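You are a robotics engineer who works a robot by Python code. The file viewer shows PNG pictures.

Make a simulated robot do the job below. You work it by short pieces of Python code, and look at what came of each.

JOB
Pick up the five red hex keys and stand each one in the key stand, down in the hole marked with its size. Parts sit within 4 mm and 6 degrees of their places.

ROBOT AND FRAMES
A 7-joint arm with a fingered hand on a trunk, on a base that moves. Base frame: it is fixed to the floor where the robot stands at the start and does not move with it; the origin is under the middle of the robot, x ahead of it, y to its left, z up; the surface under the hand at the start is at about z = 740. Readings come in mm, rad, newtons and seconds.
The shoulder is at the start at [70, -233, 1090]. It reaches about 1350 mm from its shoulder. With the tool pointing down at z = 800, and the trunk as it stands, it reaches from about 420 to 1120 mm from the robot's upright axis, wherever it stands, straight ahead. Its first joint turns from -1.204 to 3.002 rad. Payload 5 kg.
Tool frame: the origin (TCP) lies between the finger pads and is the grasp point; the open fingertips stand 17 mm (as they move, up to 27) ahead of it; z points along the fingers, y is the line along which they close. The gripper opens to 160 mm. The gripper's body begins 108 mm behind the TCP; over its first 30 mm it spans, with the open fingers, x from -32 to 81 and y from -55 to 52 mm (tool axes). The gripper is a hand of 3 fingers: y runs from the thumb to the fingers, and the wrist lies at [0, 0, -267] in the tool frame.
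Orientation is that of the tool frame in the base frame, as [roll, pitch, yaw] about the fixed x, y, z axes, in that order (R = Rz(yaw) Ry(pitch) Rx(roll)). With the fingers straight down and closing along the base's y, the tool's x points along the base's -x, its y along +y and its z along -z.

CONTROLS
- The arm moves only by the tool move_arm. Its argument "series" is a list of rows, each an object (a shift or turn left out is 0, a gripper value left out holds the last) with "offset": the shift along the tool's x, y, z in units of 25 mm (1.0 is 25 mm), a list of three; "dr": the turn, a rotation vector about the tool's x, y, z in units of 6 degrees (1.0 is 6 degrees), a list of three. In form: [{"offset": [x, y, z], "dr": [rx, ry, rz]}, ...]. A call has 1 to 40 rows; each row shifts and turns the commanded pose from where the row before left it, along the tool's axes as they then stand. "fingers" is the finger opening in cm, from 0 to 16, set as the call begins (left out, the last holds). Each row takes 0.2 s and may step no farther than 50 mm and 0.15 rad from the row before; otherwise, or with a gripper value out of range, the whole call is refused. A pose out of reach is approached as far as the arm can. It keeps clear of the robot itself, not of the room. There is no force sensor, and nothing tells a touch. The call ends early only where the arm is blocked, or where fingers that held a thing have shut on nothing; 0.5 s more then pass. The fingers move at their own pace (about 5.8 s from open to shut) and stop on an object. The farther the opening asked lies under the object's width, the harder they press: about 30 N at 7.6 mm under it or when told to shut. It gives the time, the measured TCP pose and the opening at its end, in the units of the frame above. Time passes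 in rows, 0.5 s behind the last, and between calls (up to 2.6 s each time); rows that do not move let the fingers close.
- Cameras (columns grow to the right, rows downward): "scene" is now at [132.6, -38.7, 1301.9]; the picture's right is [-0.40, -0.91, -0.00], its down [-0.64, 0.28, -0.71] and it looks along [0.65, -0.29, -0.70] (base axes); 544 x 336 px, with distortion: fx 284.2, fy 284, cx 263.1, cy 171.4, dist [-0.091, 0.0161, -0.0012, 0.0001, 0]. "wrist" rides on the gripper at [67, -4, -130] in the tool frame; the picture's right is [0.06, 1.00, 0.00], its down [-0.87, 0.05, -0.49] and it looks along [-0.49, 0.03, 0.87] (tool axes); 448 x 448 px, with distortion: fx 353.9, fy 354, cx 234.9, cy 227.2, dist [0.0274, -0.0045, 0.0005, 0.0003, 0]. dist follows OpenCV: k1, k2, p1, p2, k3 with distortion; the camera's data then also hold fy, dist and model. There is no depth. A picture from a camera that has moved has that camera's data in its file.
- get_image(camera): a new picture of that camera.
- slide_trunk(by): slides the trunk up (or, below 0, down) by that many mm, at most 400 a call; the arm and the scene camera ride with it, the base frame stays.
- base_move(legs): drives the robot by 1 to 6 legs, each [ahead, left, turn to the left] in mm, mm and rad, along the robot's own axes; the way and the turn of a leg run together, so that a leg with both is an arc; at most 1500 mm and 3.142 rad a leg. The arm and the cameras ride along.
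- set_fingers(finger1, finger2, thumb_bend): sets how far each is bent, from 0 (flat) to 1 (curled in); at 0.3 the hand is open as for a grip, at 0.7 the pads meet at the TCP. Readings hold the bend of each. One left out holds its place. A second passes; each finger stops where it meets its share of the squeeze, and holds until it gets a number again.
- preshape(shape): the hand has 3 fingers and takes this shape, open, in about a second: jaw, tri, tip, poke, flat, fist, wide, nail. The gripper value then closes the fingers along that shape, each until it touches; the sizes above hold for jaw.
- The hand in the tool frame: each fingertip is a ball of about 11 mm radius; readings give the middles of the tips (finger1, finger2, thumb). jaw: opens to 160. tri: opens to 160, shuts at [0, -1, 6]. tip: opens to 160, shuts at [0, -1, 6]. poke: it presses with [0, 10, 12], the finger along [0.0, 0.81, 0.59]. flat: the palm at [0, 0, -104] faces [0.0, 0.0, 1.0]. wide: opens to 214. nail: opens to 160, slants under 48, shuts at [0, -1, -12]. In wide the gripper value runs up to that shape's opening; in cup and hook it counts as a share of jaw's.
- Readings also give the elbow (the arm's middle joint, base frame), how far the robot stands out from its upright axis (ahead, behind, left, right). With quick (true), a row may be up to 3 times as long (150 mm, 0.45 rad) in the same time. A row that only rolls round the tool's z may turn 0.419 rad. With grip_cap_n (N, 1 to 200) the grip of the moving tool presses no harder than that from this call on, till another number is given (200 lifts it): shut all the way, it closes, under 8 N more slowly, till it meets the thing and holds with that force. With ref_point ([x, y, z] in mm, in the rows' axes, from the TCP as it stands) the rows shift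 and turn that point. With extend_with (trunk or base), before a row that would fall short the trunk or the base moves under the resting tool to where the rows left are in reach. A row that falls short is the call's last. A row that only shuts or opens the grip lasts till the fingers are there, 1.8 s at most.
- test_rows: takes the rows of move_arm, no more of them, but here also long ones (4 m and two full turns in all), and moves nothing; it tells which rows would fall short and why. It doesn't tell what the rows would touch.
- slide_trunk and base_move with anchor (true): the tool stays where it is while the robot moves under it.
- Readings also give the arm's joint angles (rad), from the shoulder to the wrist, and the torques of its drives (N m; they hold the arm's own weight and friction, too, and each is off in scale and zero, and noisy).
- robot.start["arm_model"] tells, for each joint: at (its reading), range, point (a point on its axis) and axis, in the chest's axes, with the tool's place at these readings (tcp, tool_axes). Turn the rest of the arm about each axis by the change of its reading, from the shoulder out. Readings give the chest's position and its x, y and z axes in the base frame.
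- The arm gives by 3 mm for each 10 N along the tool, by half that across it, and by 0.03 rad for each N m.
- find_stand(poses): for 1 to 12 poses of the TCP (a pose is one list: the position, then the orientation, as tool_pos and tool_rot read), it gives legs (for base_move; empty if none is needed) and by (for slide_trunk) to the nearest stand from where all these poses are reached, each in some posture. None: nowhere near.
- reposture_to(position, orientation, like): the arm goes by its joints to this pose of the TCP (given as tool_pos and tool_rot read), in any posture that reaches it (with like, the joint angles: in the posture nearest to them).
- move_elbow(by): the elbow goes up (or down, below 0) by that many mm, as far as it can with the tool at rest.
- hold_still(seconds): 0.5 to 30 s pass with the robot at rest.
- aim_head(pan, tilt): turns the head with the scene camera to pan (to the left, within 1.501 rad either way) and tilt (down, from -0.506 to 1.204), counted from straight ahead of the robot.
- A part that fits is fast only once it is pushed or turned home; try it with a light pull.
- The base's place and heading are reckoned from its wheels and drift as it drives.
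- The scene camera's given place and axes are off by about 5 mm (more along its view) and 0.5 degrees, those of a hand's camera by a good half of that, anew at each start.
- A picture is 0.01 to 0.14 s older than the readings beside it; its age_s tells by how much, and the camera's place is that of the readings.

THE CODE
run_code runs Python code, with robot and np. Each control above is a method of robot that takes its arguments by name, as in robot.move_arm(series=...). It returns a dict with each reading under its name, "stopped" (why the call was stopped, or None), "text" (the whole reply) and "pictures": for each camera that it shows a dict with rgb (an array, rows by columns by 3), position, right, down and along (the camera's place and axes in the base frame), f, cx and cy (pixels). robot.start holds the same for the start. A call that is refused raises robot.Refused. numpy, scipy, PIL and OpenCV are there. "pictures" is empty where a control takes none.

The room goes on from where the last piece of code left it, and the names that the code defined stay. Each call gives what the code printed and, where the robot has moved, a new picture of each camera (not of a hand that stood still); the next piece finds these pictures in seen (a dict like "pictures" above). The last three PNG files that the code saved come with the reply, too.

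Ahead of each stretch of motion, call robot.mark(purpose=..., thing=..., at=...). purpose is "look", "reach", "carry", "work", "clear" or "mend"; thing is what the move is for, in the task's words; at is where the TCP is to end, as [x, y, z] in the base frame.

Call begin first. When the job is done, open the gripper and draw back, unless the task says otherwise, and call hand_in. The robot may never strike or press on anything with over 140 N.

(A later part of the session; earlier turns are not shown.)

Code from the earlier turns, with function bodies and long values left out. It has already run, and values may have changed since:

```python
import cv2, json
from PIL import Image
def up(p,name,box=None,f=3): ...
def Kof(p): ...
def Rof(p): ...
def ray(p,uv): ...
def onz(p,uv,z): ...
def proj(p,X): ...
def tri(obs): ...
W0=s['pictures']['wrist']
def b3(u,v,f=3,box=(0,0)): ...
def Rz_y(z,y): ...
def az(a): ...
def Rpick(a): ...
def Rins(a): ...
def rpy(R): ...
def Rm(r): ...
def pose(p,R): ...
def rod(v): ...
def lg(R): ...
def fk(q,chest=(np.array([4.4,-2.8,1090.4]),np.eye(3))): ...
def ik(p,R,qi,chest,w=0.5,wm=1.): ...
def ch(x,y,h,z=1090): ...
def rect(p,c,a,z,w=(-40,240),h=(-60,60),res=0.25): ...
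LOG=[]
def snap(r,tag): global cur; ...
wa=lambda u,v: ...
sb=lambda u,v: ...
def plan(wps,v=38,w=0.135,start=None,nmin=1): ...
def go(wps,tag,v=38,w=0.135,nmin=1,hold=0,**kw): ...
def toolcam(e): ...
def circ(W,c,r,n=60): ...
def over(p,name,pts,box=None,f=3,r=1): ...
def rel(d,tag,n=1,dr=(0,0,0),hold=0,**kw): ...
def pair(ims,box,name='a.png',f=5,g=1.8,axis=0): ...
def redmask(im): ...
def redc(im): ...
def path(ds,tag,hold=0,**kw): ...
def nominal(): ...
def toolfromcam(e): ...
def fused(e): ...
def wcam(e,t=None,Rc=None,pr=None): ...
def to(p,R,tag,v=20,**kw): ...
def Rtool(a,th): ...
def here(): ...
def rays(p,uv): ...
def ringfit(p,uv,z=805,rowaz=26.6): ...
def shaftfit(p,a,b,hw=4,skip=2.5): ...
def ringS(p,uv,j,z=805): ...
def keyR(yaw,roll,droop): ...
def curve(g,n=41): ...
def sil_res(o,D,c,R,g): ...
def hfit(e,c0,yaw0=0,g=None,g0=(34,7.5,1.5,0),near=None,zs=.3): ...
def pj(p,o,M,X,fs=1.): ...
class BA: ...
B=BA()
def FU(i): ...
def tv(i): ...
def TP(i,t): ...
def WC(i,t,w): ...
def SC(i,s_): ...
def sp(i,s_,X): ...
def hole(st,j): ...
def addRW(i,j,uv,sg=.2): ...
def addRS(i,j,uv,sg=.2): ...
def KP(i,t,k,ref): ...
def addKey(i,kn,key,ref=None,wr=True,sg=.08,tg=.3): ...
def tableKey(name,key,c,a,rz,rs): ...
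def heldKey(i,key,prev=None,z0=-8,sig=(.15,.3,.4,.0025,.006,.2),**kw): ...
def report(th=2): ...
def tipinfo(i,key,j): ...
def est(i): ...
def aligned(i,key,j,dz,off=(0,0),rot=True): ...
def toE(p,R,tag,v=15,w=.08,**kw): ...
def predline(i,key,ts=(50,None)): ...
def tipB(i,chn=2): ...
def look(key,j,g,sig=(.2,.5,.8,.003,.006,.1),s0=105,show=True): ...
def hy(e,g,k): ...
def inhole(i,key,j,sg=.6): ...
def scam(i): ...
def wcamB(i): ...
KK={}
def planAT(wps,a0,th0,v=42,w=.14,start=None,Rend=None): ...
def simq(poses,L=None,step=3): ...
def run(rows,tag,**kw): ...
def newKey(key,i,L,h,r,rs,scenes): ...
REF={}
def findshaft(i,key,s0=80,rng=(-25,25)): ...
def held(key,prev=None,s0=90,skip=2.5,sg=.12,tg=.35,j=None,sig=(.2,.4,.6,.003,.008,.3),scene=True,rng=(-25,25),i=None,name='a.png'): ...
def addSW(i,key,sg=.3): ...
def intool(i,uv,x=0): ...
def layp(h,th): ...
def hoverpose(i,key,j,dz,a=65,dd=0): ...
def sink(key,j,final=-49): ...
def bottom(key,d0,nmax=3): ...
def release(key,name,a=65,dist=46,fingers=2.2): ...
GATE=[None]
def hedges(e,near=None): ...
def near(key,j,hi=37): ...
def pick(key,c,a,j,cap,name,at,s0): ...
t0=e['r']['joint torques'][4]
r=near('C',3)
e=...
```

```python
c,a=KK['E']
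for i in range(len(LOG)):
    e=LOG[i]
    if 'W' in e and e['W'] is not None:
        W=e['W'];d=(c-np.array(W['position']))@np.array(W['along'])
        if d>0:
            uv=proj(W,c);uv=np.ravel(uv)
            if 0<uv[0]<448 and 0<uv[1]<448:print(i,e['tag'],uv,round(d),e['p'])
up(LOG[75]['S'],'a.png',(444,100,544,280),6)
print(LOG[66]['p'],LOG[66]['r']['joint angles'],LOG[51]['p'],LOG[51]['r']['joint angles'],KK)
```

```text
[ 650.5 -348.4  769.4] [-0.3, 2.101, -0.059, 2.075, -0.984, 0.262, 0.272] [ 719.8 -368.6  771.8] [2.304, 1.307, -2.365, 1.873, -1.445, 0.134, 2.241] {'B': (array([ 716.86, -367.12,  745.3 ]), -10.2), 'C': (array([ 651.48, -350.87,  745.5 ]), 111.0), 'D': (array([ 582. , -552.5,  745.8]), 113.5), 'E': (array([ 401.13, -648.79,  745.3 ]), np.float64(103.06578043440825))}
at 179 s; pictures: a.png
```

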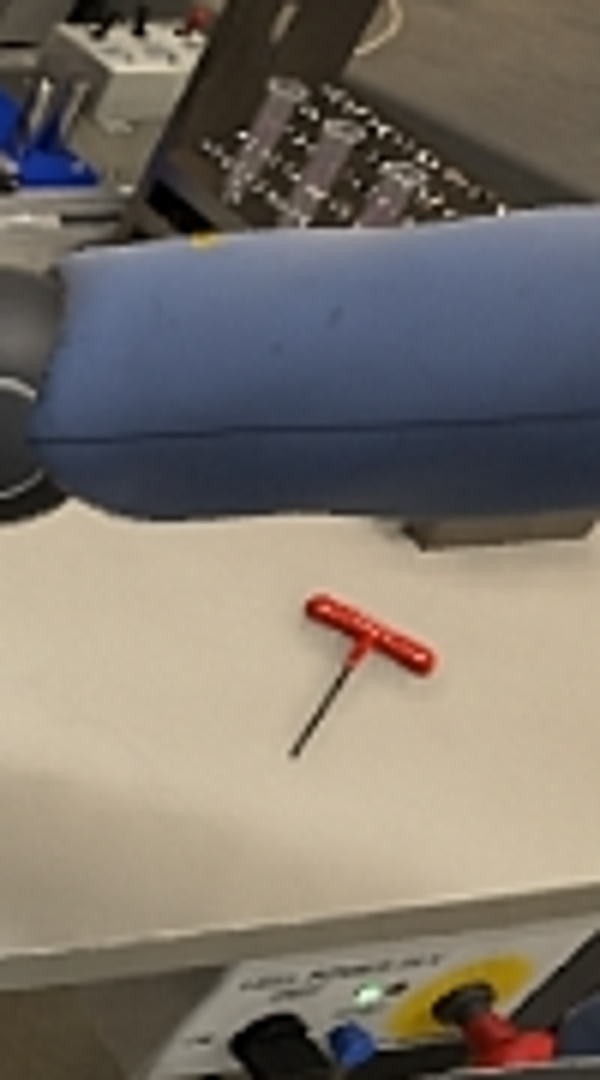

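```python
print([(i,e['tag'],np.round(e['S']['position']),np.round(e['S']['along'],2)) for i,e in enumerate(LOG[:8])])
print([(i,e['tag']) for i,e in enumerate(LOG[:51])])
ims=[np.array(Image.fromarray(LOG[i]['S']['rgb']).crop((434,60,544,260)).resize((440,800),Image.BICUBIC)) for i in (66,70,71)]
Image.fromarray(np.hstack(ims)).save('a.png')
up(robot.start['pictures']['scene'],'b.png',None,2)
```

```text
[(0, 'based', array([ 243.,  217., 1310.]), array([ 0.69, -0.34, -0.63])), (1, 'A_hover', array([ 244.,  217., 1310.]), array([ 0.69, -0.34, -0.63])), (2, 'A_low', array([ 245.,  217., 1310.]), array([ 0.69, -0.34, -0.63])), (3, 'A_touch', array([ 244.,  217., 1310.]), array([ 0.69, -0.34, -0.63])), (4, 'A_touch2', array([ 244.,  217., 1310.]), array([ 0.69, -0.34, -0.63])), (5, 'A_pinch', array([ 244.,  217., 1310.]), array([ 0.69, -0.34, -0.63])), (6, 'A_drag', array([ 244.,  217., 1309.]), array([ 0.69, -0.34, -0.63])), (7, 'A_hover2', array([ 244.,  217., 1310.]), array([ 0.69, -0.34, -0.63]))]
[(0, 'based'), (1, 'A_hover'), (2, 'A_low'), (3, 'A_touch'), (4, 'A_touch2'), (5, 'A_pinch'), (6, 'A_drag'), (7, 'A_hover2'), (8, 'A_down'), (9, 'A_grip'), (10, 'A_lift'), (11, 'A_lift2'), (12, 'A_over'), (13, 'A_mid'), (14, 'A_up'), (15, 'A_al'), (16, 'A_al2'), (17, 'A_al3'), (18, 'A_in1'), (19, 'A_in2'), (20, 'A_in3'), (21, 'A_in4'), (22, 'A_in5'), (23, 'A_in5'), (24, 'A_in5'), (25, 'A_rel'), (26, 'D_hover'), (27, 'D_down'), (28, 'D_grip'), (29, 'D_lift'), (30, 'D_mid'), (31, 'D_lay'), (32, 'D_up'), (33, 'D_hover2'), (34, 'D_down2'), (35, 'D_up2'), (36, 'D_hover3'), (37, 'D_down3'), (38, 'D_ctr'), (39, 'D_grip2'), (40, 'D_lift2'), (41, 'D_mid2'), (42, 'D_mid3'), (43, 'D_up3'), (44, 'D_al'), (45, 'D_al2'), (46, 'D_in1'), (47, 'D_in2'), (48, 'D_in3'), (49, 'D_bot'), (50, 'D_rel')]
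at 179 s; pictures: a.png, b.png
```

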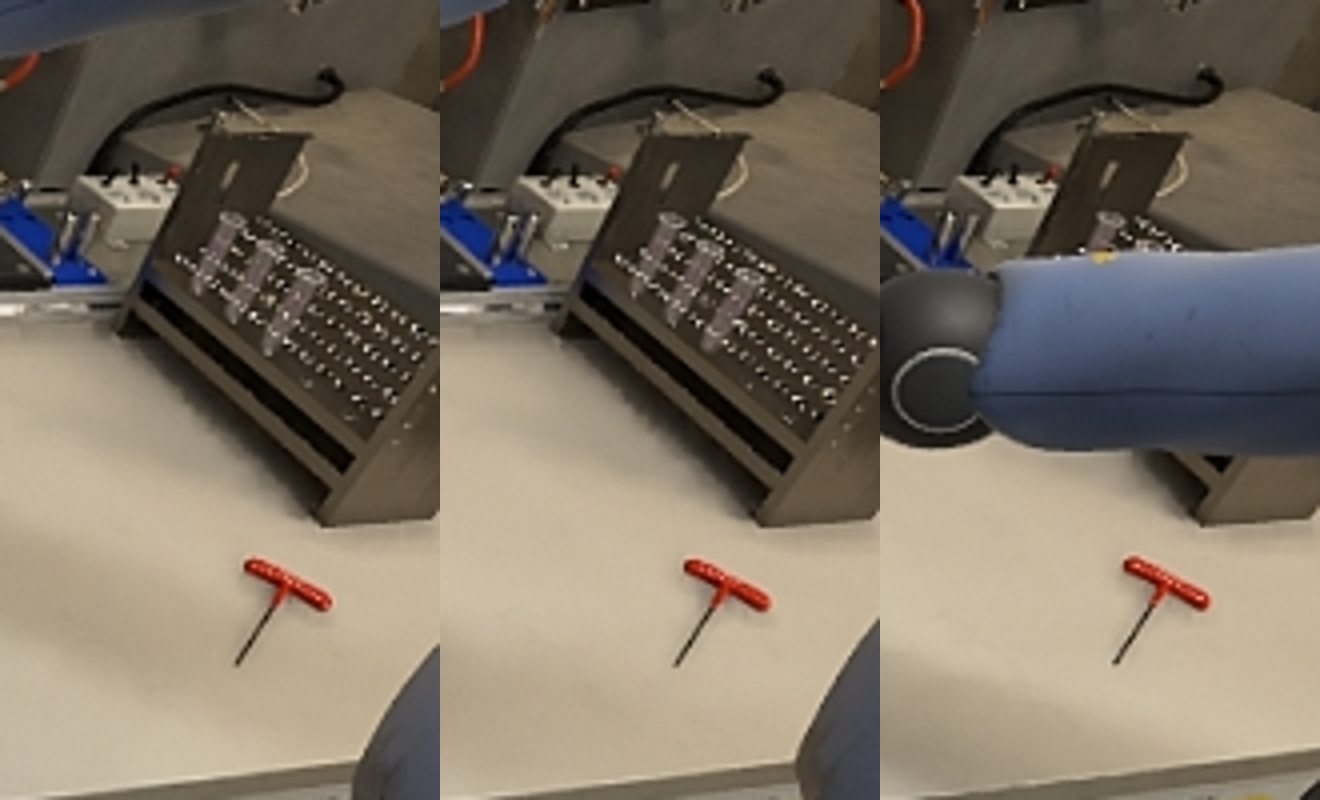

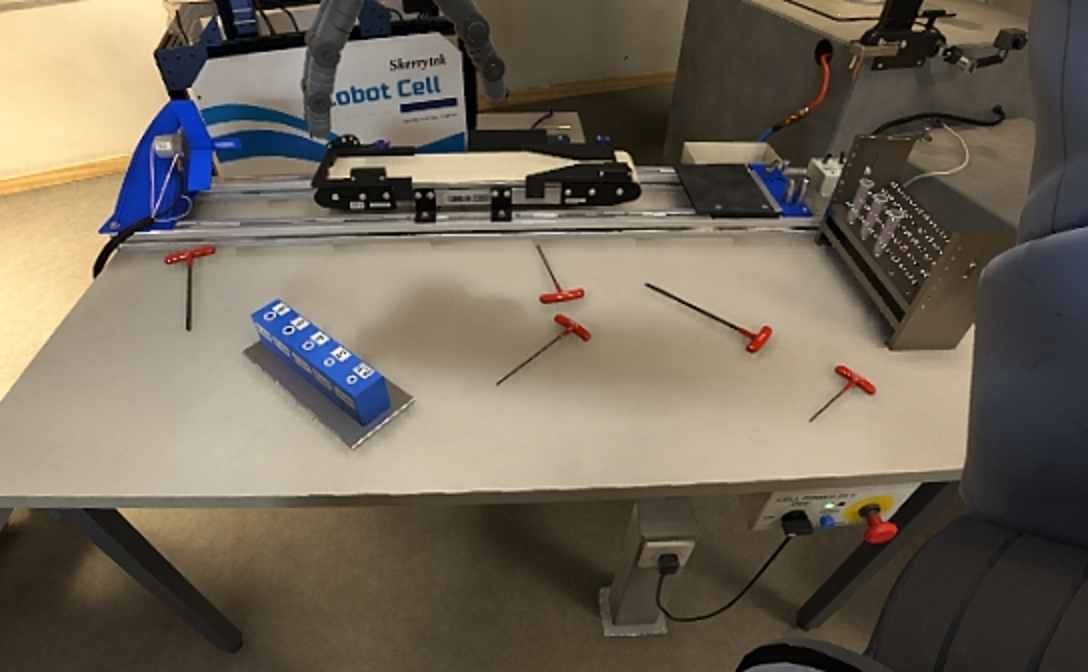

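```python
S0=robot.start['pictures']['scene'];S1=scam(70)
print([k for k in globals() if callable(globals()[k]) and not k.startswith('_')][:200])
pts=np.array([[428,-746,739+z] for z in range(0,200,20)],float)
over(S0,'a.png',proj(S0,pts),(400,60,520,220),6,2)
over(S1,'b.png',proj(S1,pts),(444,80,544,240),6,2)
c,a=KK['E'];ph=np.r_[(c+az(a)*4)[:2],770]
rows,poses=planAT([([612,-165,907],38,25),([515,-430,865],-40,70),([412,-612,800],-74,86),(ph,a-180,90)],65,0,start=est(len(LOG)-1) if ('t',len(LOG)-1) in B.v else None)
print(len(rows));simq(poses);print(robot.test_rows(series=rows)['text'])
print(LOG[39]['p'],LOG[39]['r']['joint angles'],LOG[39]['r']['elbow'] if 'elbow' in LOG[39]['r'] else '')
```

```text
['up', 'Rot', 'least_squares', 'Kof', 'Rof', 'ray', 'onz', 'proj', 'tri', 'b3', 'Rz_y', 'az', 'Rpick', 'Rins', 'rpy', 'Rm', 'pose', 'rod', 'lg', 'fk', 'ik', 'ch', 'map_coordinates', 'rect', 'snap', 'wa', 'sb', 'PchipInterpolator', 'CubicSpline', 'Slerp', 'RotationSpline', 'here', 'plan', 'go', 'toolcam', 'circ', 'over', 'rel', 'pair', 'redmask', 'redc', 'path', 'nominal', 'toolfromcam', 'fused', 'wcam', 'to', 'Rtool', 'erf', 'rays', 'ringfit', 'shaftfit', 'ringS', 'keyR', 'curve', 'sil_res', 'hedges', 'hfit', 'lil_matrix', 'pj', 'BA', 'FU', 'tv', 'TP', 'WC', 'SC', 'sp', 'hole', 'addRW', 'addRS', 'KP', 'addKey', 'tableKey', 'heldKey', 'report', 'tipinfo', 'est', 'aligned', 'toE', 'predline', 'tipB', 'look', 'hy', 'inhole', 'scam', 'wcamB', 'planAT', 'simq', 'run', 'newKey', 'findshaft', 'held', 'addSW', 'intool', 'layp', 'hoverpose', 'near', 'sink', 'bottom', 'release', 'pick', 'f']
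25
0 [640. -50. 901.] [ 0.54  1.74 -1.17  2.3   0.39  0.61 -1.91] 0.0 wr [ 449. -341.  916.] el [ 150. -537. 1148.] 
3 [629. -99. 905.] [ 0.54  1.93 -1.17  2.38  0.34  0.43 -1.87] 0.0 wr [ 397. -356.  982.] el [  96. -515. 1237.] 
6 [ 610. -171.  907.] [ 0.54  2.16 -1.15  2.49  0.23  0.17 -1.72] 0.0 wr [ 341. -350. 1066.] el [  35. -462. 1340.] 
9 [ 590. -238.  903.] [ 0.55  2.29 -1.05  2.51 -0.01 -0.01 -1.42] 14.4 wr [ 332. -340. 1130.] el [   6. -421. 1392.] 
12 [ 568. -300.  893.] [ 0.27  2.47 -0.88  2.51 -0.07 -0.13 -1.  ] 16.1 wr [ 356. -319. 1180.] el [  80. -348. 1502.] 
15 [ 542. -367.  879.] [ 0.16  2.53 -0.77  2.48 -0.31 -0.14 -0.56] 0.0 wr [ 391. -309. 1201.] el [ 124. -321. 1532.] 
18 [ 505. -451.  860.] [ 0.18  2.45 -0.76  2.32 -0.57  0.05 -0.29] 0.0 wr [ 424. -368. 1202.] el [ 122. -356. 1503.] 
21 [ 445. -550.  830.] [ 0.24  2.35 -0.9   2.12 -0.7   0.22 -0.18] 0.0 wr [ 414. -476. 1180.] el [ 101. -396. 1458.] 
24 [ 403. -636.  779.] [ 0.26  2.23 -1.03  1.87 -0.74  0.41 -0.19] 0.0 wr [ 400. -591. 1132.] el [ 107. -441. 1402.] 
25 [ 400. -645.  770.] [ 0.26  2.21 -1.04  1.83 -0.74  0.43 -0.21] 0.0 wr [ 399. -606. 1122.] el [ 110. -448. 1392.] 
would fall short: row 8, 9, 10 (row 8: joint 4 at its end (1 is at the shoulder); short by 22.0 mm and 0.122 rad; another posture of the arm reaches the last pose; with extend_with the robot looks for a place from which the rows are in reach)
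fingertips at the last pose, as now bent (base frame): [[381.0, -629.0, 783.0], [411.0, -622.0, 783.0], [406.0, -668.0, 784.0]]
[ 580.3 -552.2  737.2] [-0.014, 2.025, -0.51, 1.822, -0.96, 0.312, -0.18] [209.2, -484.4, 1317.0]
at 179 s; pictures: scene, wrist, a.png, b.png
```

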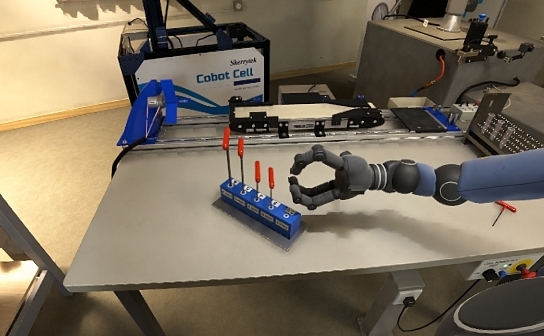

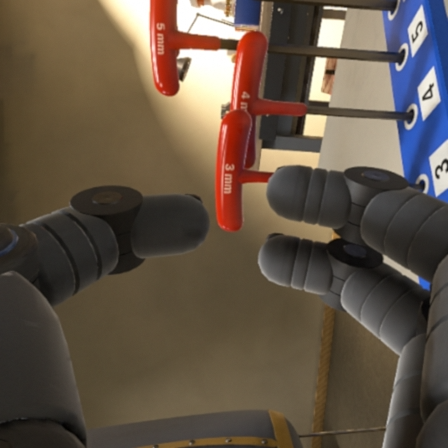

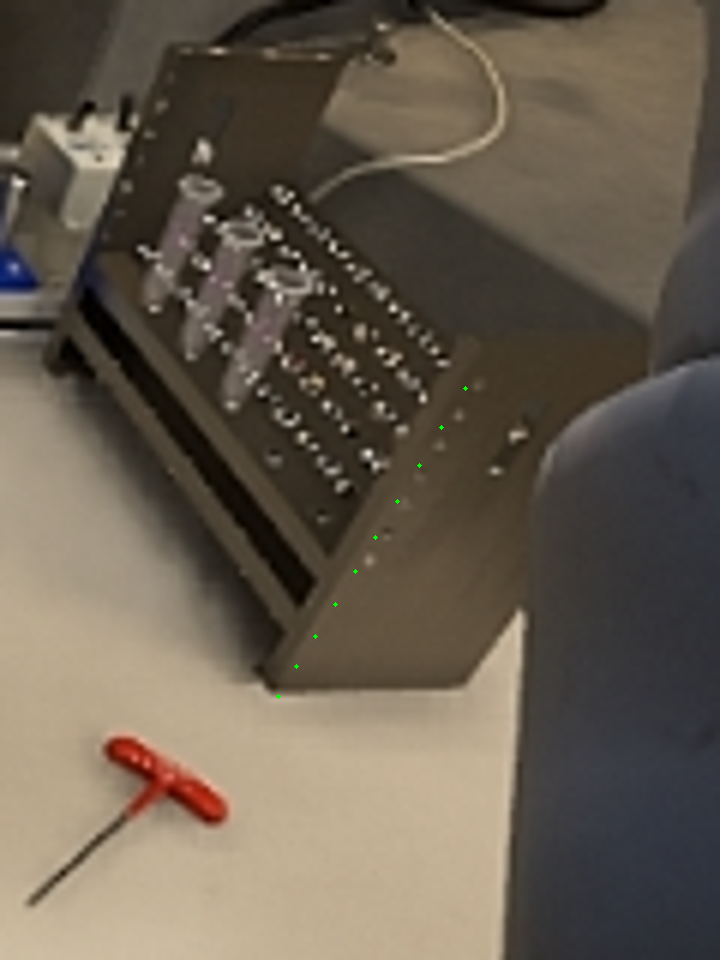

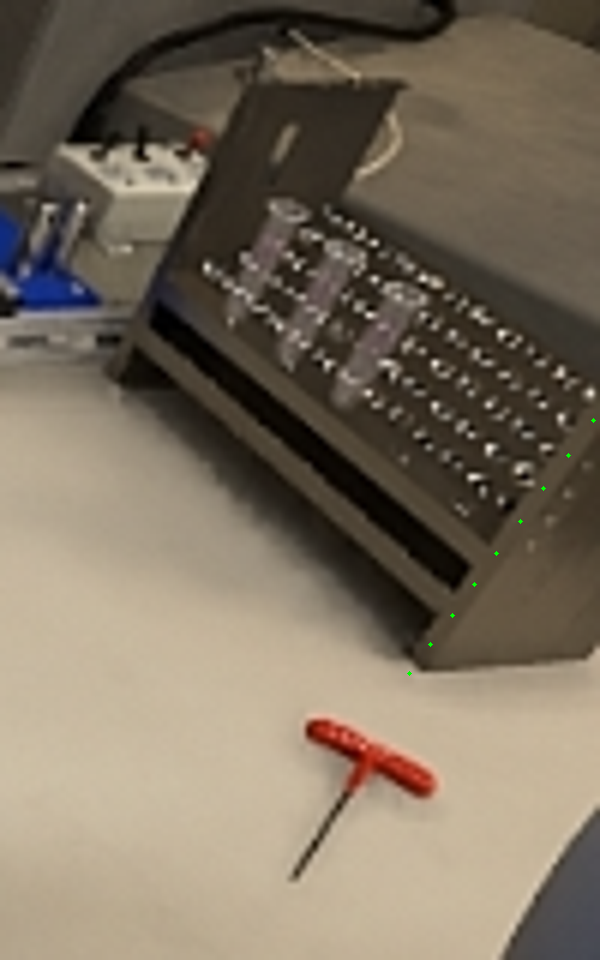

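```python
print(onz(S1,(444+112/6,80+382/6),739),onz(S1,(444+416/6,80+662/6),739),onz(S0,(400+262/6,60+675/6),739))
rows,poses=planAT([([668,-165,910],42,22),([590,-430,868],-35,70),([430,-606,800],-72,86),(ph,a-180,90)],65,0)
print(len(rows));simq(poses);print(robot.test_rows(series=rows)['text'])
```

```text
[ 672.71 -848.96  739.  ] [ 428.98 -757.31  739.  ] [ 440.1  -750.18  739.  ]
25
0 [640. -50. 901.] [ 0.54  1.74 -1.17  2.3   0.39  0.61 -1.91] 0.0 wr [ 449. -341.  916.] el [ 150. -537. 1148.] 
3 [ 659. -109.  908.] [ 0.56  1.89 -1.12  2.33  0.29  0.43 -1.84] 0.0 wr [ 426. -365.  984.] el [ 107. -521. 1219.] 
6 [ 667. -190.  910.] [ 0.55  2.07 -1.03  2.39  0.11  0.16 -1.65] 0.0 wr [ 398. -367. 1070.] el [  60. -487. 1301.] 
9 [ 657. -258.  904.] [ 0.49  2.18 -0.87  2.44 -0.15 -0.08 -1.33] 0.0 wr [ 395. -343. 1137.] el [  50. -455. 1361.] 
12 [ 637. -321.  893.] [ 0.36  2.24 -0.66  2.43 -0.45 -0.16 -0.9 ] 0.0 wr [ 426. -319. 1184.] el [  82. -431. 1409.] 
15 [ 608. -390.  877.] [ 0.24  2.26 -0.54  2.33 -0.71 -0.06 -0.53] 0.0 wr [ 469. -330. 1205.] el [ 119. -423. 1429.] 
18 [ 559. -475.  856.] [ 0.23  2.24 -0.6   2.18 -0.86  0.11 -0.32] 0.0 wr [ 488. -398. 1201.] el [ 123. -431. 1418.] 
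21 [ 473. -560.  823.] [ 0.33  2.23 -0.84  2.04 -0.88  0.23 -0.23] 0.0 wr [ 446. -493. 1175.] el [  90. -438. 1402.] 
24 [ 407. -636.  778.] [ 0.36  2.18 -1.03  1.85 -0.86  0.38 -0.24] 0.0 wr [ 405. -595. 1132.] el [  82. -456. 1371.] 
25 [ 400. -645.  770.] [ 0.36  2.17 -1.05  1.82 -0.86  0.4  -0.25] 0.0 wr [ 401. -609. 1124.] el [  84. -459. 1365.] 
every row is in reach
fingertips at the last pose, as now bent (base frame): [[381.0, -630.0, 783.0], [410.0, -623.0, 783.0], [405.0, -668.0, 784.0]]
at 179 s; pictures: scene, wrist
```

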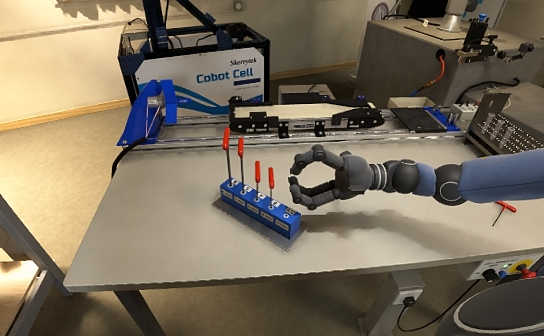

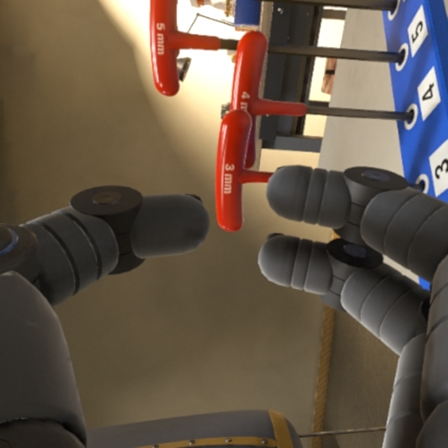

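```python
robot.mark(purpose='reach',thing='2.5 mm red hex key',at=[401,-647,737])
e=run(rows,'E_hover');GATE[0]=None
up(e['W'],'a.png',(120,60,400,300),3)
```

```text
80 E_hover stopped None t 184.6 pos [399.9, -647.1, 769.9] rot [-3.136, 0.002, -2.912] w 19.3 
 tips [[14.8, 20.3, -11.9], [-15.1, 19.6, -11.5], [0.2, -21.6, -13.3]] [0.71, 0.71, 0.55] 
 q [0.274, 2.22, -1.049, 1.847, -0.742, 0.417, -0.208] tau [-0.54, 46.34, 14.25, -10.11, -0.43, 0.19, 0.25] 
 elbow [104.6, -439.6, 1396.6] chest [109.9, 252.7, 1089.6]
at 185 s; pictures: scene, wrist, a.png
```

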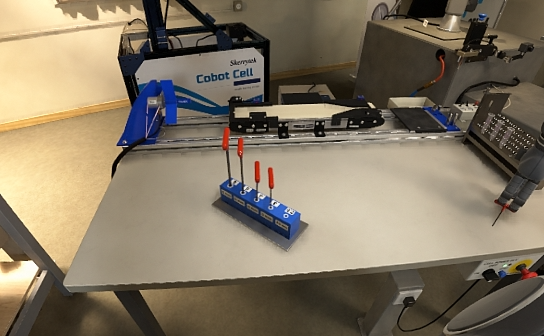

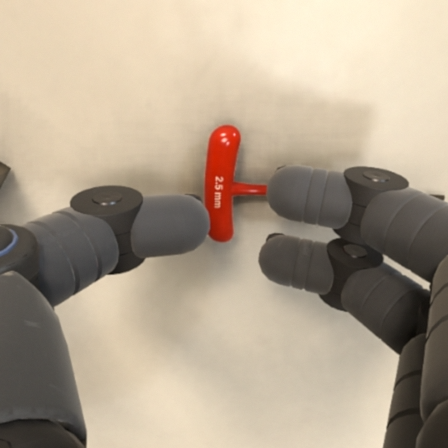

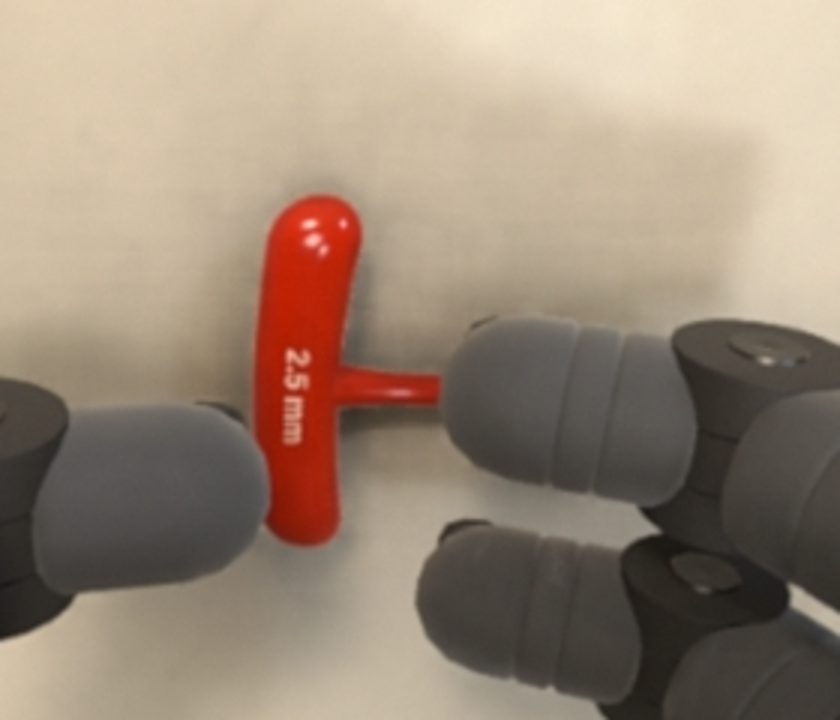

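```python
c,a=newKey('E',len(LOG)-1,108,22,6.3,1.3,[14,43,55,70])
i=len(LOG)-1;W=wcamB(i);cE,RE=KP(0,None,B.v['Et'],REF['E'])
over(W,'a.png',np.vstack([LOG[i]['hE'][::3],proj(W,np.array([cE+RE[:,1]*s for s in (0,20,40,80,90,100)]))]),(0,100,448,260),3,1)
print(onz(W,(10,170),739.2),est(i))
```

```text
[-0.63 -9.21 24.4   0.01  0.   22.64  6.51  1.87  0.03] 0.35511868235675903 0.22391208916176936 87
w [ 0.02 -0.88 -1.94 -1.11 -0.38 -4.73] [0. 0. 0. 0. 0. 0.]
s [ 0.04 -0.6   1.75 -3.24  7.96 -1.22 -0.9 ] [0. 0. 0. 0. 0. 0. 0.]
st [775.62  40.92 806.43  26.43  43.94] [0. 0. 0. 0. 0.]
zt [739.18] [0.]
{}
[ 402.48 -654.63  745.01] 103.20334007283135 [108.68  22.92   0.41]
[ 425.73 -751.8   739.2 ] (array([ 399.68, -646.22,  769.42]), array([[-0.97, -0.23,  0.  ],
       [-0.23,  0.97, -0.  ],
       [-0.  , -0.  , -1.  ]]))
at 185 s; pictures: a.png
```

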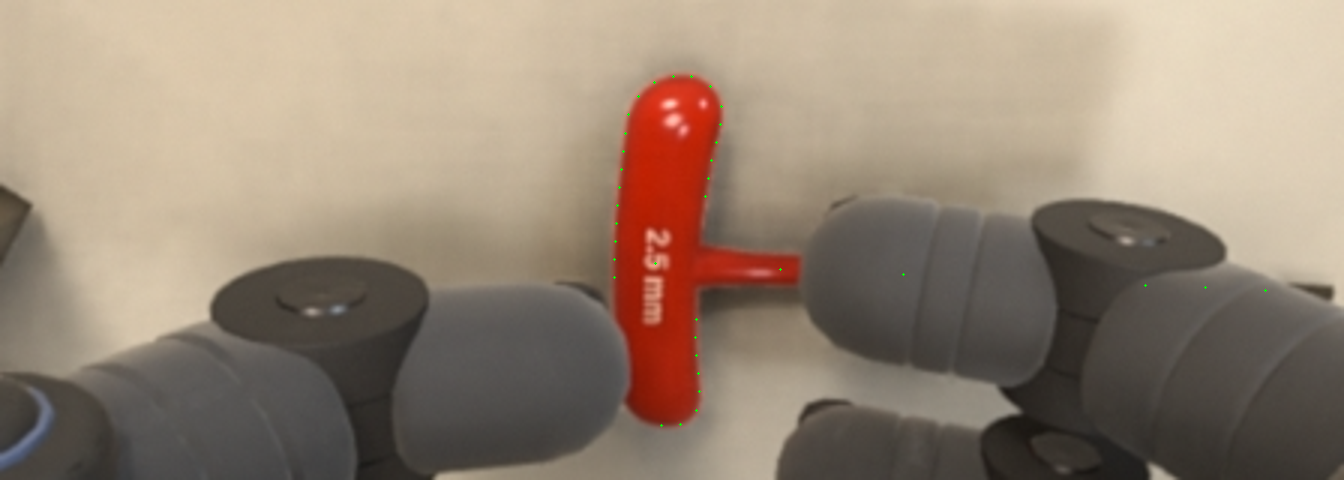

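```python
t=onz(W,(443.8,197.3),740.6);print('tip',t,np.linalg.norm(t-cE),np.degrees(np.arctan2(*(t-cE)[[1,0]])))
hE=hole(B.v['st'],4);print(hE)
e=pick('E',c,a,4,9,'2.5 mm red hex key',[621.,-31.,870.],60)
```

```text
tip [ 377.   -546.44  740.6 ] 111.22933115417143 103.25219182513278
[618.25 -37.31 806.43]
81 E_down stopped None t 186.0 pos [401.1, -653.4, 737.9] rot [3.14, -0.006, -2.914] w 19.3 
 tips [[14.8, 20.3, -11.9], [-15.1, 19.6, -11.5], [0.2, -21.6, -13.3]] [0.71, 0.71, 0.55] 
 q [0.255, 2.171, -1.056, 1.817, -0.735, 0.396, -0.215] tau [1.16, 48.46, 13.77, -9.98, -0.38, 0.16, 0.24] 
 elbow [117.4, -453.7, 1377.5] chest [110.0, 252.6, 1089.6]
 fused [ 401.77 -652.53  738.56] err [-0.3   0.34  2.16] [-0.59  6.06 -2.82]
[ 1.02 -2.42 -7.5   0.01  0.   22.64  6.51  1.87  0.03]
82 E_grip stopped None t 187.1 pos [401.2, -653.4, 737.7] rot [3.14, -0.006, -2.914] w 10.6 
 tips [[14.6, 14.5, -11.5], [-14.6, 14.9, -12.3], [0.0, -16.9, -13.9]] [0.73, 0.73, 0.58] 
 q [0.255, 2.171, -1.056, 1.817, -0.735, 0.396, -0.215] tau [1.1, 49.19, 13.64, -9.54, -0.52, 0.16, 0.3] 
 elbow [117.4, -454.3, 1375.7] chest [110.0, 252.5, 1089.6]
 cam [ 339.8 -670.8  869.4] [  64.53   -2.89 -131.32]
handle [ 0.83 -2.86 -7.42] 0.3 0.23 65
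shaft 67 (array([497.78, 216.02]), array([491.98, 225.59]), np.float64(0.09401474343928383))
82 tip-hole [-240.59 -511.77  -66.05] +- [0.64 1.77 1.55] lean [-13.05  55.73] key [ 0.14 -2.3  -6.78] [-0.12 -0.05  2.54]
83 E_lift stopped None t 188.3 pos [402.7, -653.5, 768.7] rot [3.142, -0.006, -2.914] w 9.7 
 tips [[14.6, 14.5, -11.5], [-14.6, 14.9, -12.3], [0.0, -16.9, -13.9]] [0.73, 0.73, 0.59] 
 q [0.258, 2.208, -1.037, 1.82, -0.752, 0.429, -0.218] tau [0.33, 46.93, 14.07, -11.02, -0.39, 0.23, 0.22] 
 elbow [112.2, -444.5, 1393.8] chest [110.0, 252.8, 1089.6]
 cam [ 339.9 -671.2  898.2] [  65.95   -3.13 -129.11]
handle [ 1.13 -2.88 -7.69] 0.42 0.23 60
shaft 52 (array([503.51, 208.47]), array([497.52, 217.98]), np.float64(0.066387522178886))
83 tip-hole [-240.06 -511.98  -36.09] +- [0.61 1.76 1.47] lean [-12.96  55.75] key [ 0.4  -2.31 -7.03] [-0.   -0.03  2.63]
at 188 s; pictures: scene, wrist, a.png, b.png
```

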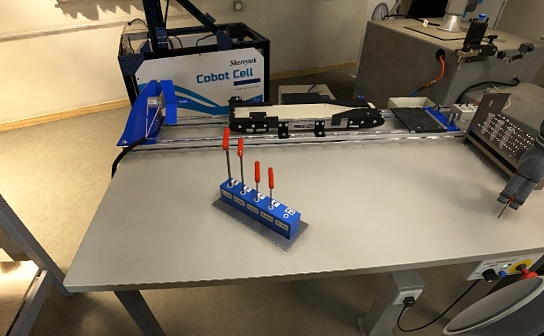

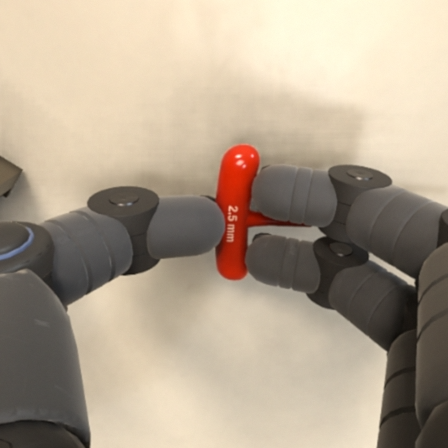

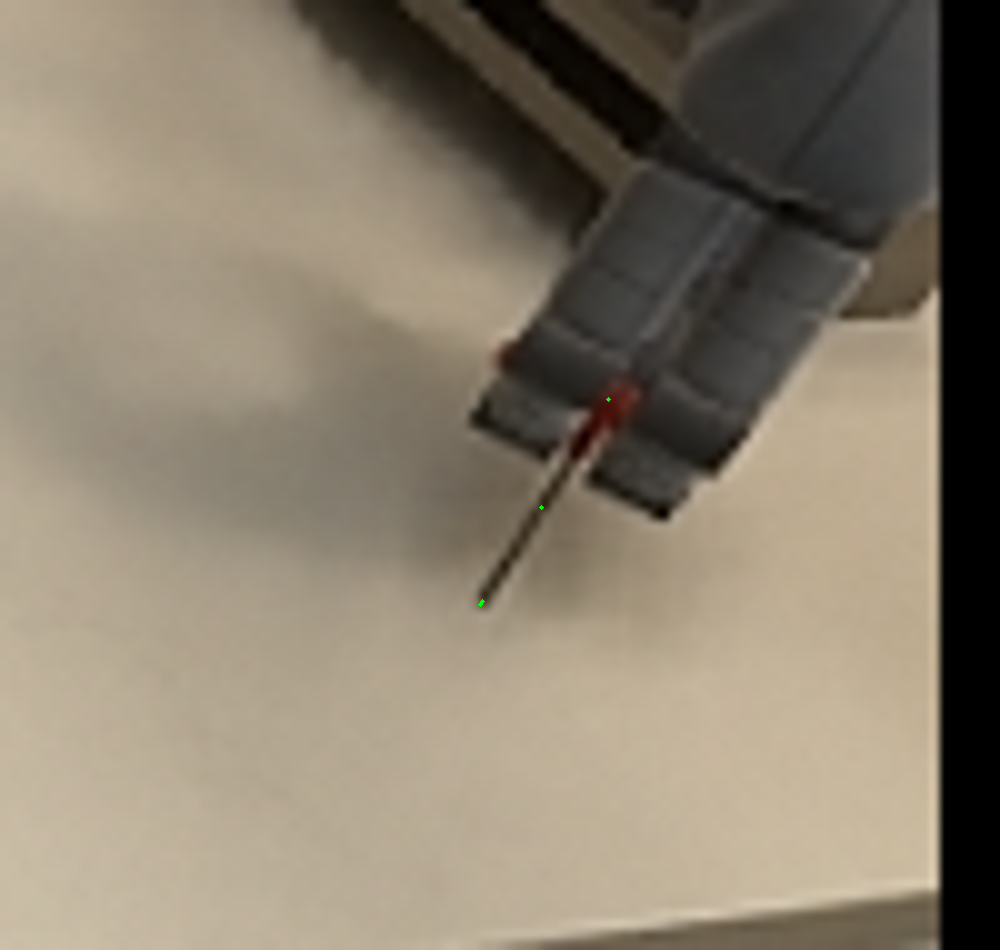

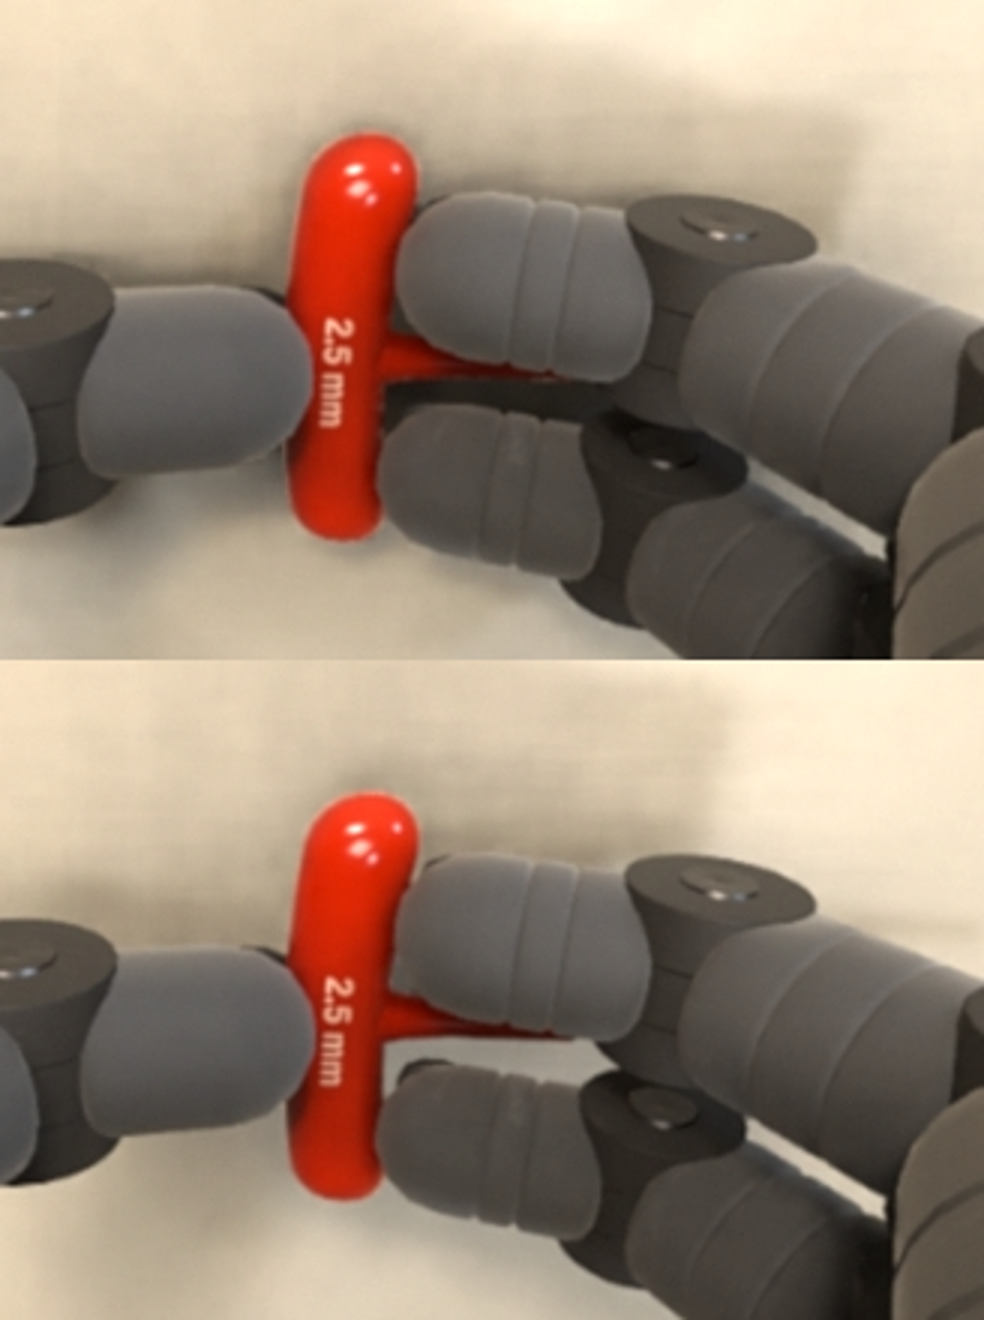

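```python
for i in (54,55,56,57,58,68,69,70,71,72,73):
    k=B.v['k',i];print(i,LOG[i]['tag'],k[:3],np.degrees(k[3:]),LOG[i]['r']['grip_width'],LOG[i]['p'])
def ftip(t,w,k,g):
    c,R=KP(80,t,k,REF['E']);return (pj(W0,*WC(80,t,w),np.array([c+R[:,1]*g[0]]))[0]-[443.5,197.3])/np.array([1.2,1.])
B.F['wtipE']=([tv(80),'w','Et',('g','E')],ftip);B.solve(3);print(B.v['g','E']);tipinfo(83,'E',4)
im=rect(scam(83),hE,206.43,806.43,w=(-100,60),h=(-50,70),res=.2)
for x in range(0,800,50):cv2.line(im,(x,0),(x,8),(0,255,0))
for y in range(0,600,50):cv2.line(im,(0,y),(8,y),(0,255,0))
Image.fromarray(im).save('a.png')
T=wcam(LOG[83],pr=(np.zeros(3),np.eye(3)))
for px,xs in (((360,174),(24,26,28)),((340,248),(-6,-4,-2)),((376,177),(24,26,28)),((355,250),(-6,-4,-2))):
    d=rays(T,np.array([px],float))[0];o=T['position'];print(px,[o+d*(x-o[0])/d[0] for x in xs])
# side view of the hand in the scene camera, rectified to the tool's y-z plane
def side(i,x0):
    p,R=FU(i);U,V=np.meshgrid(np.arange(40,-300,-.4),np.arange(-100,110,.4));X=p+R[:,0]*x0+U[...,None]*R[:,2]+V[...,None]*R[:,1]
    uv=proj(scam(i),X.reshape(-1,3)).reshape(U.shape+(2,)).astype(np.float32);im=cv2.remap(LOG[i]['S']['rgb'],uv[...,0],uv[...,1],cv2.INTER_CUBIC)
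    im=(255*(im/255.)**.6).astype(np.uint8)
    for u in range(0,850,50):
        for v in range(0,525,50):cv2.circle(im,(u,v),1,(0,255,0),-1)
    return im
Image.fromarray(np.vstack([side(71,-26),side(79,-26)])).save('b.png')
```

```text
54 B_grip [-0.68 -2.5  -7.83] [ 0.96 -0.05 -6.67] 12.8 [ 718.9 -366.1  737.5]
55 B_lift [-0.61 -2.5  -7.56] [ 0.99 -0.03  0.34] 11.0 [ 717.8 -368.3  764.6]
56 B_mid [-0.59 -2.49 -7.53] [ 1.06 -0.04  0.66] 9.6 [ 699.2 -323.5  845.2]
57 B_up [-0.5  -2.62 -7.29] [ 1.1  -0.   -1.18] 8.7 [701.1   6.4 994.2]
58 B_al [-0.51 -2.6  -7.35] [ 1.1  -0.   -1.56] 8.7 [701.8   8.1 952.4]
68 C_grip [ 0.41 -2.7  -7.51] [ 0.48  0.   -0.01] 10.4 [ 650.6 -347.6  737.5]
69 C_lift [ 0.42 -2.51 -7.45] [ 0.52 -0.02  1.12] 9.5 [ 649.7 -348.8  766.3]
70 C_mid [ 0.48 -2.56 -7.37] [ 0.52 -0.03  0.9 ] 9.5 [ 667.5 -324.1  840.3]
71 C_up [ 0.46 -2.57 -7.46] [ 0.58 -0.03 -0.1 ] 9.6 [ 660.7  -12.3 1000.5]
72 C_al [ 0.45 -2.54 -7.49] [ 0.58 -0.03  0.09] 9.6 [661.2 -10.5 953.7]
73 C_al2 [ 0.45 -2.52 -7.57] [ 0.58 -0.03 -0.2 ] 9.6 [657.8 -10.7 956.1]
[110.69  22.99   0.18]
83 tip-hole [-240.47 -510.08  -35.61] +- [0.52 0.93 1.41] lean [-12.94  55.77] key [ 0.42 -2.34 -7.03] [ 0.02 -0.03  2.33]
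(360, 174) [array([ 24.  ,  40.38, -14.65]), array([ 26.  ,  38.17, -20.23]), array([ 28.  ,  35.97, -25.8 ])]
(340, 248) [array([ -6.  ,  39.6 , -15.24]), array([ -4.  ,  38.34, -18.46]), array([ -2.  ,  37.08, -21.68])]
(376, 177) [array([ 24.  ,  45.2 , -16.73]), array([ 26.  ,  42.76, -22.2 ]), array([ 28.  ,  40.32, -27.68])]
(355, 250) [array([ -6.  ,  45.15, -16.1 ]), array([ -4.  ,  43.74, -19.3 ]), array([ -2.  ,  42.32, -22.49])]
at 188 s; pictures: a.png, b.png
```

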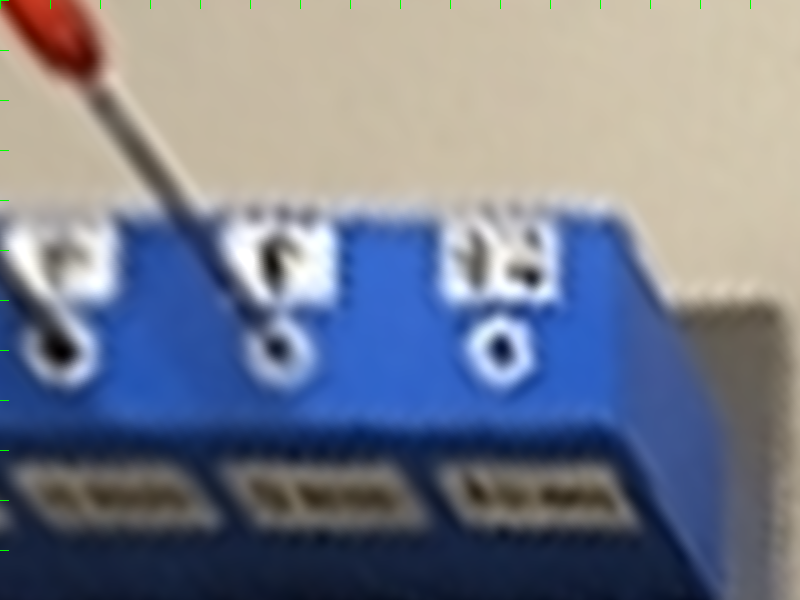

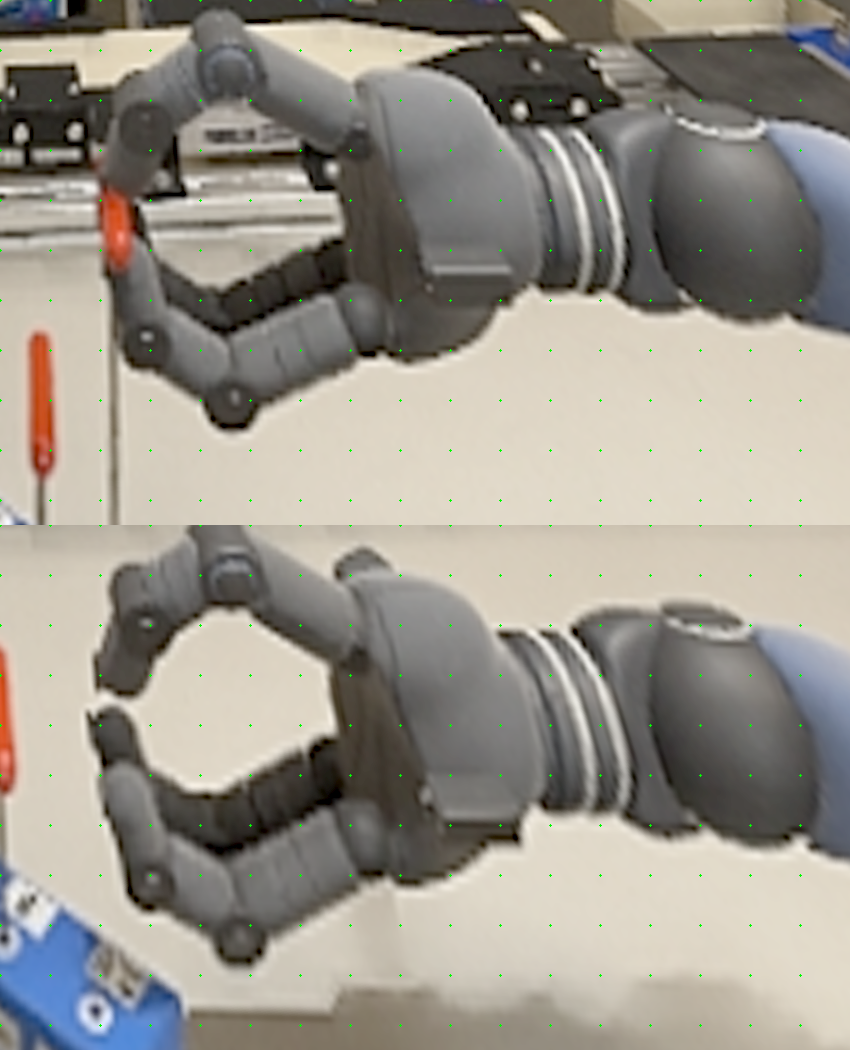

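```python
hp=hoverpose(83,'E',4,42,dd=-.8);print(hp)
rows,poses=planAT([([455,-590,815],-68,80),([612,-440,895],-25,52),([652,-265,950],33,16),([634,-120,962],57,4),hp],a-180,90,start=est(83))
print(len(rows));simq(poses,110);print(robot.test_rows(series=rows)['text'])
kE=B.v['k',83];Rs=Rtool(65,19);ps=hE+[0,0,59]-Rs@kE[:3];simq(poses+[(ps,Rs)],step=100)
```

```text
(array([620.84, -30.75, 956.61]), 65, np.float64(1.5300551664964663))
26
0 [ 403. -653.  768.] [ 0.25  2.2  -1.03  1.81 -0.76  0.43 -0.22] 0.0 wr [ 404. -613. 1121.] el [ 113. -452. 1386.] [ 378. -546.  768.]
3 [ 447. -599.  809.] [ 0.28  2.26 -0.92  2.   -0.79  0.24 -0.19] 0.0 wr [ 427. -526. 1160.] el [ 100. -430. 1415.] [ 409. -497.  793.]
6 [ 531. -525.  854.] [ 0.3   2.27 -0.75  2.19 -0.81 -0.02 -0.28] 0.0 wr [ 451. -420. 1190.] el [  94. -424. 1423.] [ 468. -444.  814.]
9 [ 599. -462.  886.] [ 0.41  2.22 -0.71  2.31 -0.72 -0.21 -0.54] 0.0 wr [ 438. -371. 1194.] el [  68. -439. 1394.] [ 522. -414.  825.]
12 [ 626. -403.  910.] [ 0.66  2.2  -0.92  2.39 -0.46 -0.27 -0.96] 0.0 wr [ 380. -369. 1169.] el [   1. -448. 1345.] [ 551. -387.  831.]
15 [ 642. -351.  930.] [ 0.86  2.19 -1.19  2.39 -0.13 -0.09 -1.39] 0.0 wr [ 339. -396. 1119.] el [ -46. -454. 1292.] [ 585. -358.  836.]
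18 [ 651. -289.  946.] [ 0.95  2.13 -1.35  2.33  0.1   0.22 -1.64] 0.0 wr [ 340. -423. 1067.] el [ -42. -472. 1248.] [ 619. -306.  842.]
21 [ 645. -191.  959.] [ 0.98  2.   -1.42  2.3   0.24  0.51 -1.75] 0.0 wr [ 377. -413. 1018.] el [   6. -502. 1205.] [ 634. -203.  850.]
24 [627. -71. 960.] [ 0.96  1.85 -1.41  2.37  0.24  0.58 -1.82] 0.0 wr [ 420. -351.  987.] el [  74. -526. 1162.] [625. -75. 850.]
26 [621. -31. 957.] [ 0.95  1.8  -1.4   2.4   0.22  0.55 -1.85] 0.0 wr [ 431. -325.  979.] el [  99. -532. 1146.] [620. -33. 847.]
every row is in reach
fingertips at the last pose, as now bent (base frame): [[629.0, -49.0, 943.0], [602.0, -36.0, 943.0], [614.0, -43.0, 975.0]]
0 [ 403. -653.  768.] [ 0.25  2.2  -1.03  1.81 -0.76  0.43 -0.22] 0.0 wr [ 404. -613. 1121.] el [ 113. -452. 1386.] 
27 [620. -32. 861.] [ 0.92  1.77 -1.32  2.4  -0.12  0.42 -1.96] 0.0 wr [ 449. -315.  989.] el [ 117. -535. 1140.]
at 188 s; pictures: scene, wrist
```

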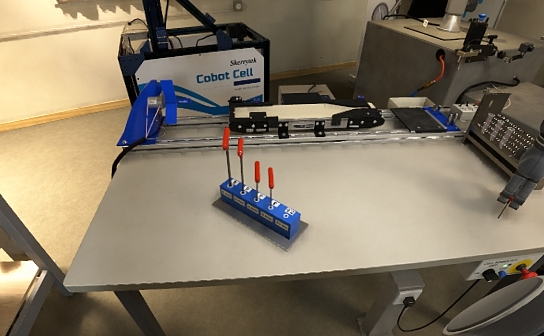

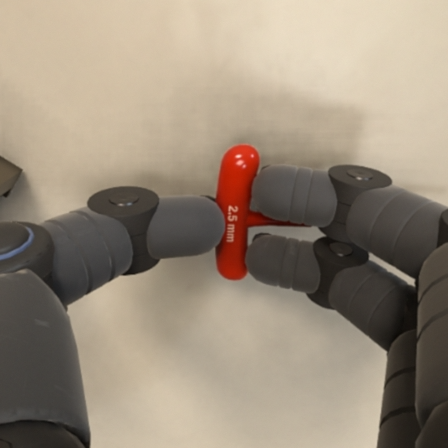

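```python
GATE[0]=LOG[83]['hx']
robot.mark(purpose='carry',thing='2.5 mm red hex key',at=[float(x) for x in ps])
e=run(rows,'E_up');r=held('E',83,s0=80,j=4,rng=(-5,8))
pair([LOG[-2]['W'],e['W']],(170,125,370,295),'b.png',f=3,g=1.4,axis=1)
```

```text
84 E_up stopped None t 193.9 pos [621.9, -30.7, 959.0] rot [-1.593, 0.0, -0.434] w 9.8 
 tips [[14.6, 14.5, -11.5], [-14.6, 14.9, -12.3], [0.0, -16.9, -13.9]] [0.73, 0.73, 0.59] 
 q [0.827, 1.812, -1.293, 2.407, 0.267, 0.548, -1.841] tau [3.32, 26.58, 16.96, 1.45, 2.89, 0.64, 0.19] 
 elbow [107.6, -527.7, 1165.6] chest [109.5, 254.1, 1091.0]
handle [ 1.32 -3.04 -8.27] 1.03 0.26 61
shaft 95 (array([287.39, 191.4 ]), array([286.81, 201.98]), np.float64(0.020087492566372028))
84 tip-hole [ 0.75 -0.31 45.17] +- [0.59 0.44 0.88] lean [-0.24 -0.2 ] key [ 0.41 -2.44 -7.03] [ 0.16 -0.03  0.94]
at 194 s; pictures: scene, wrist, a.png, b.png
```

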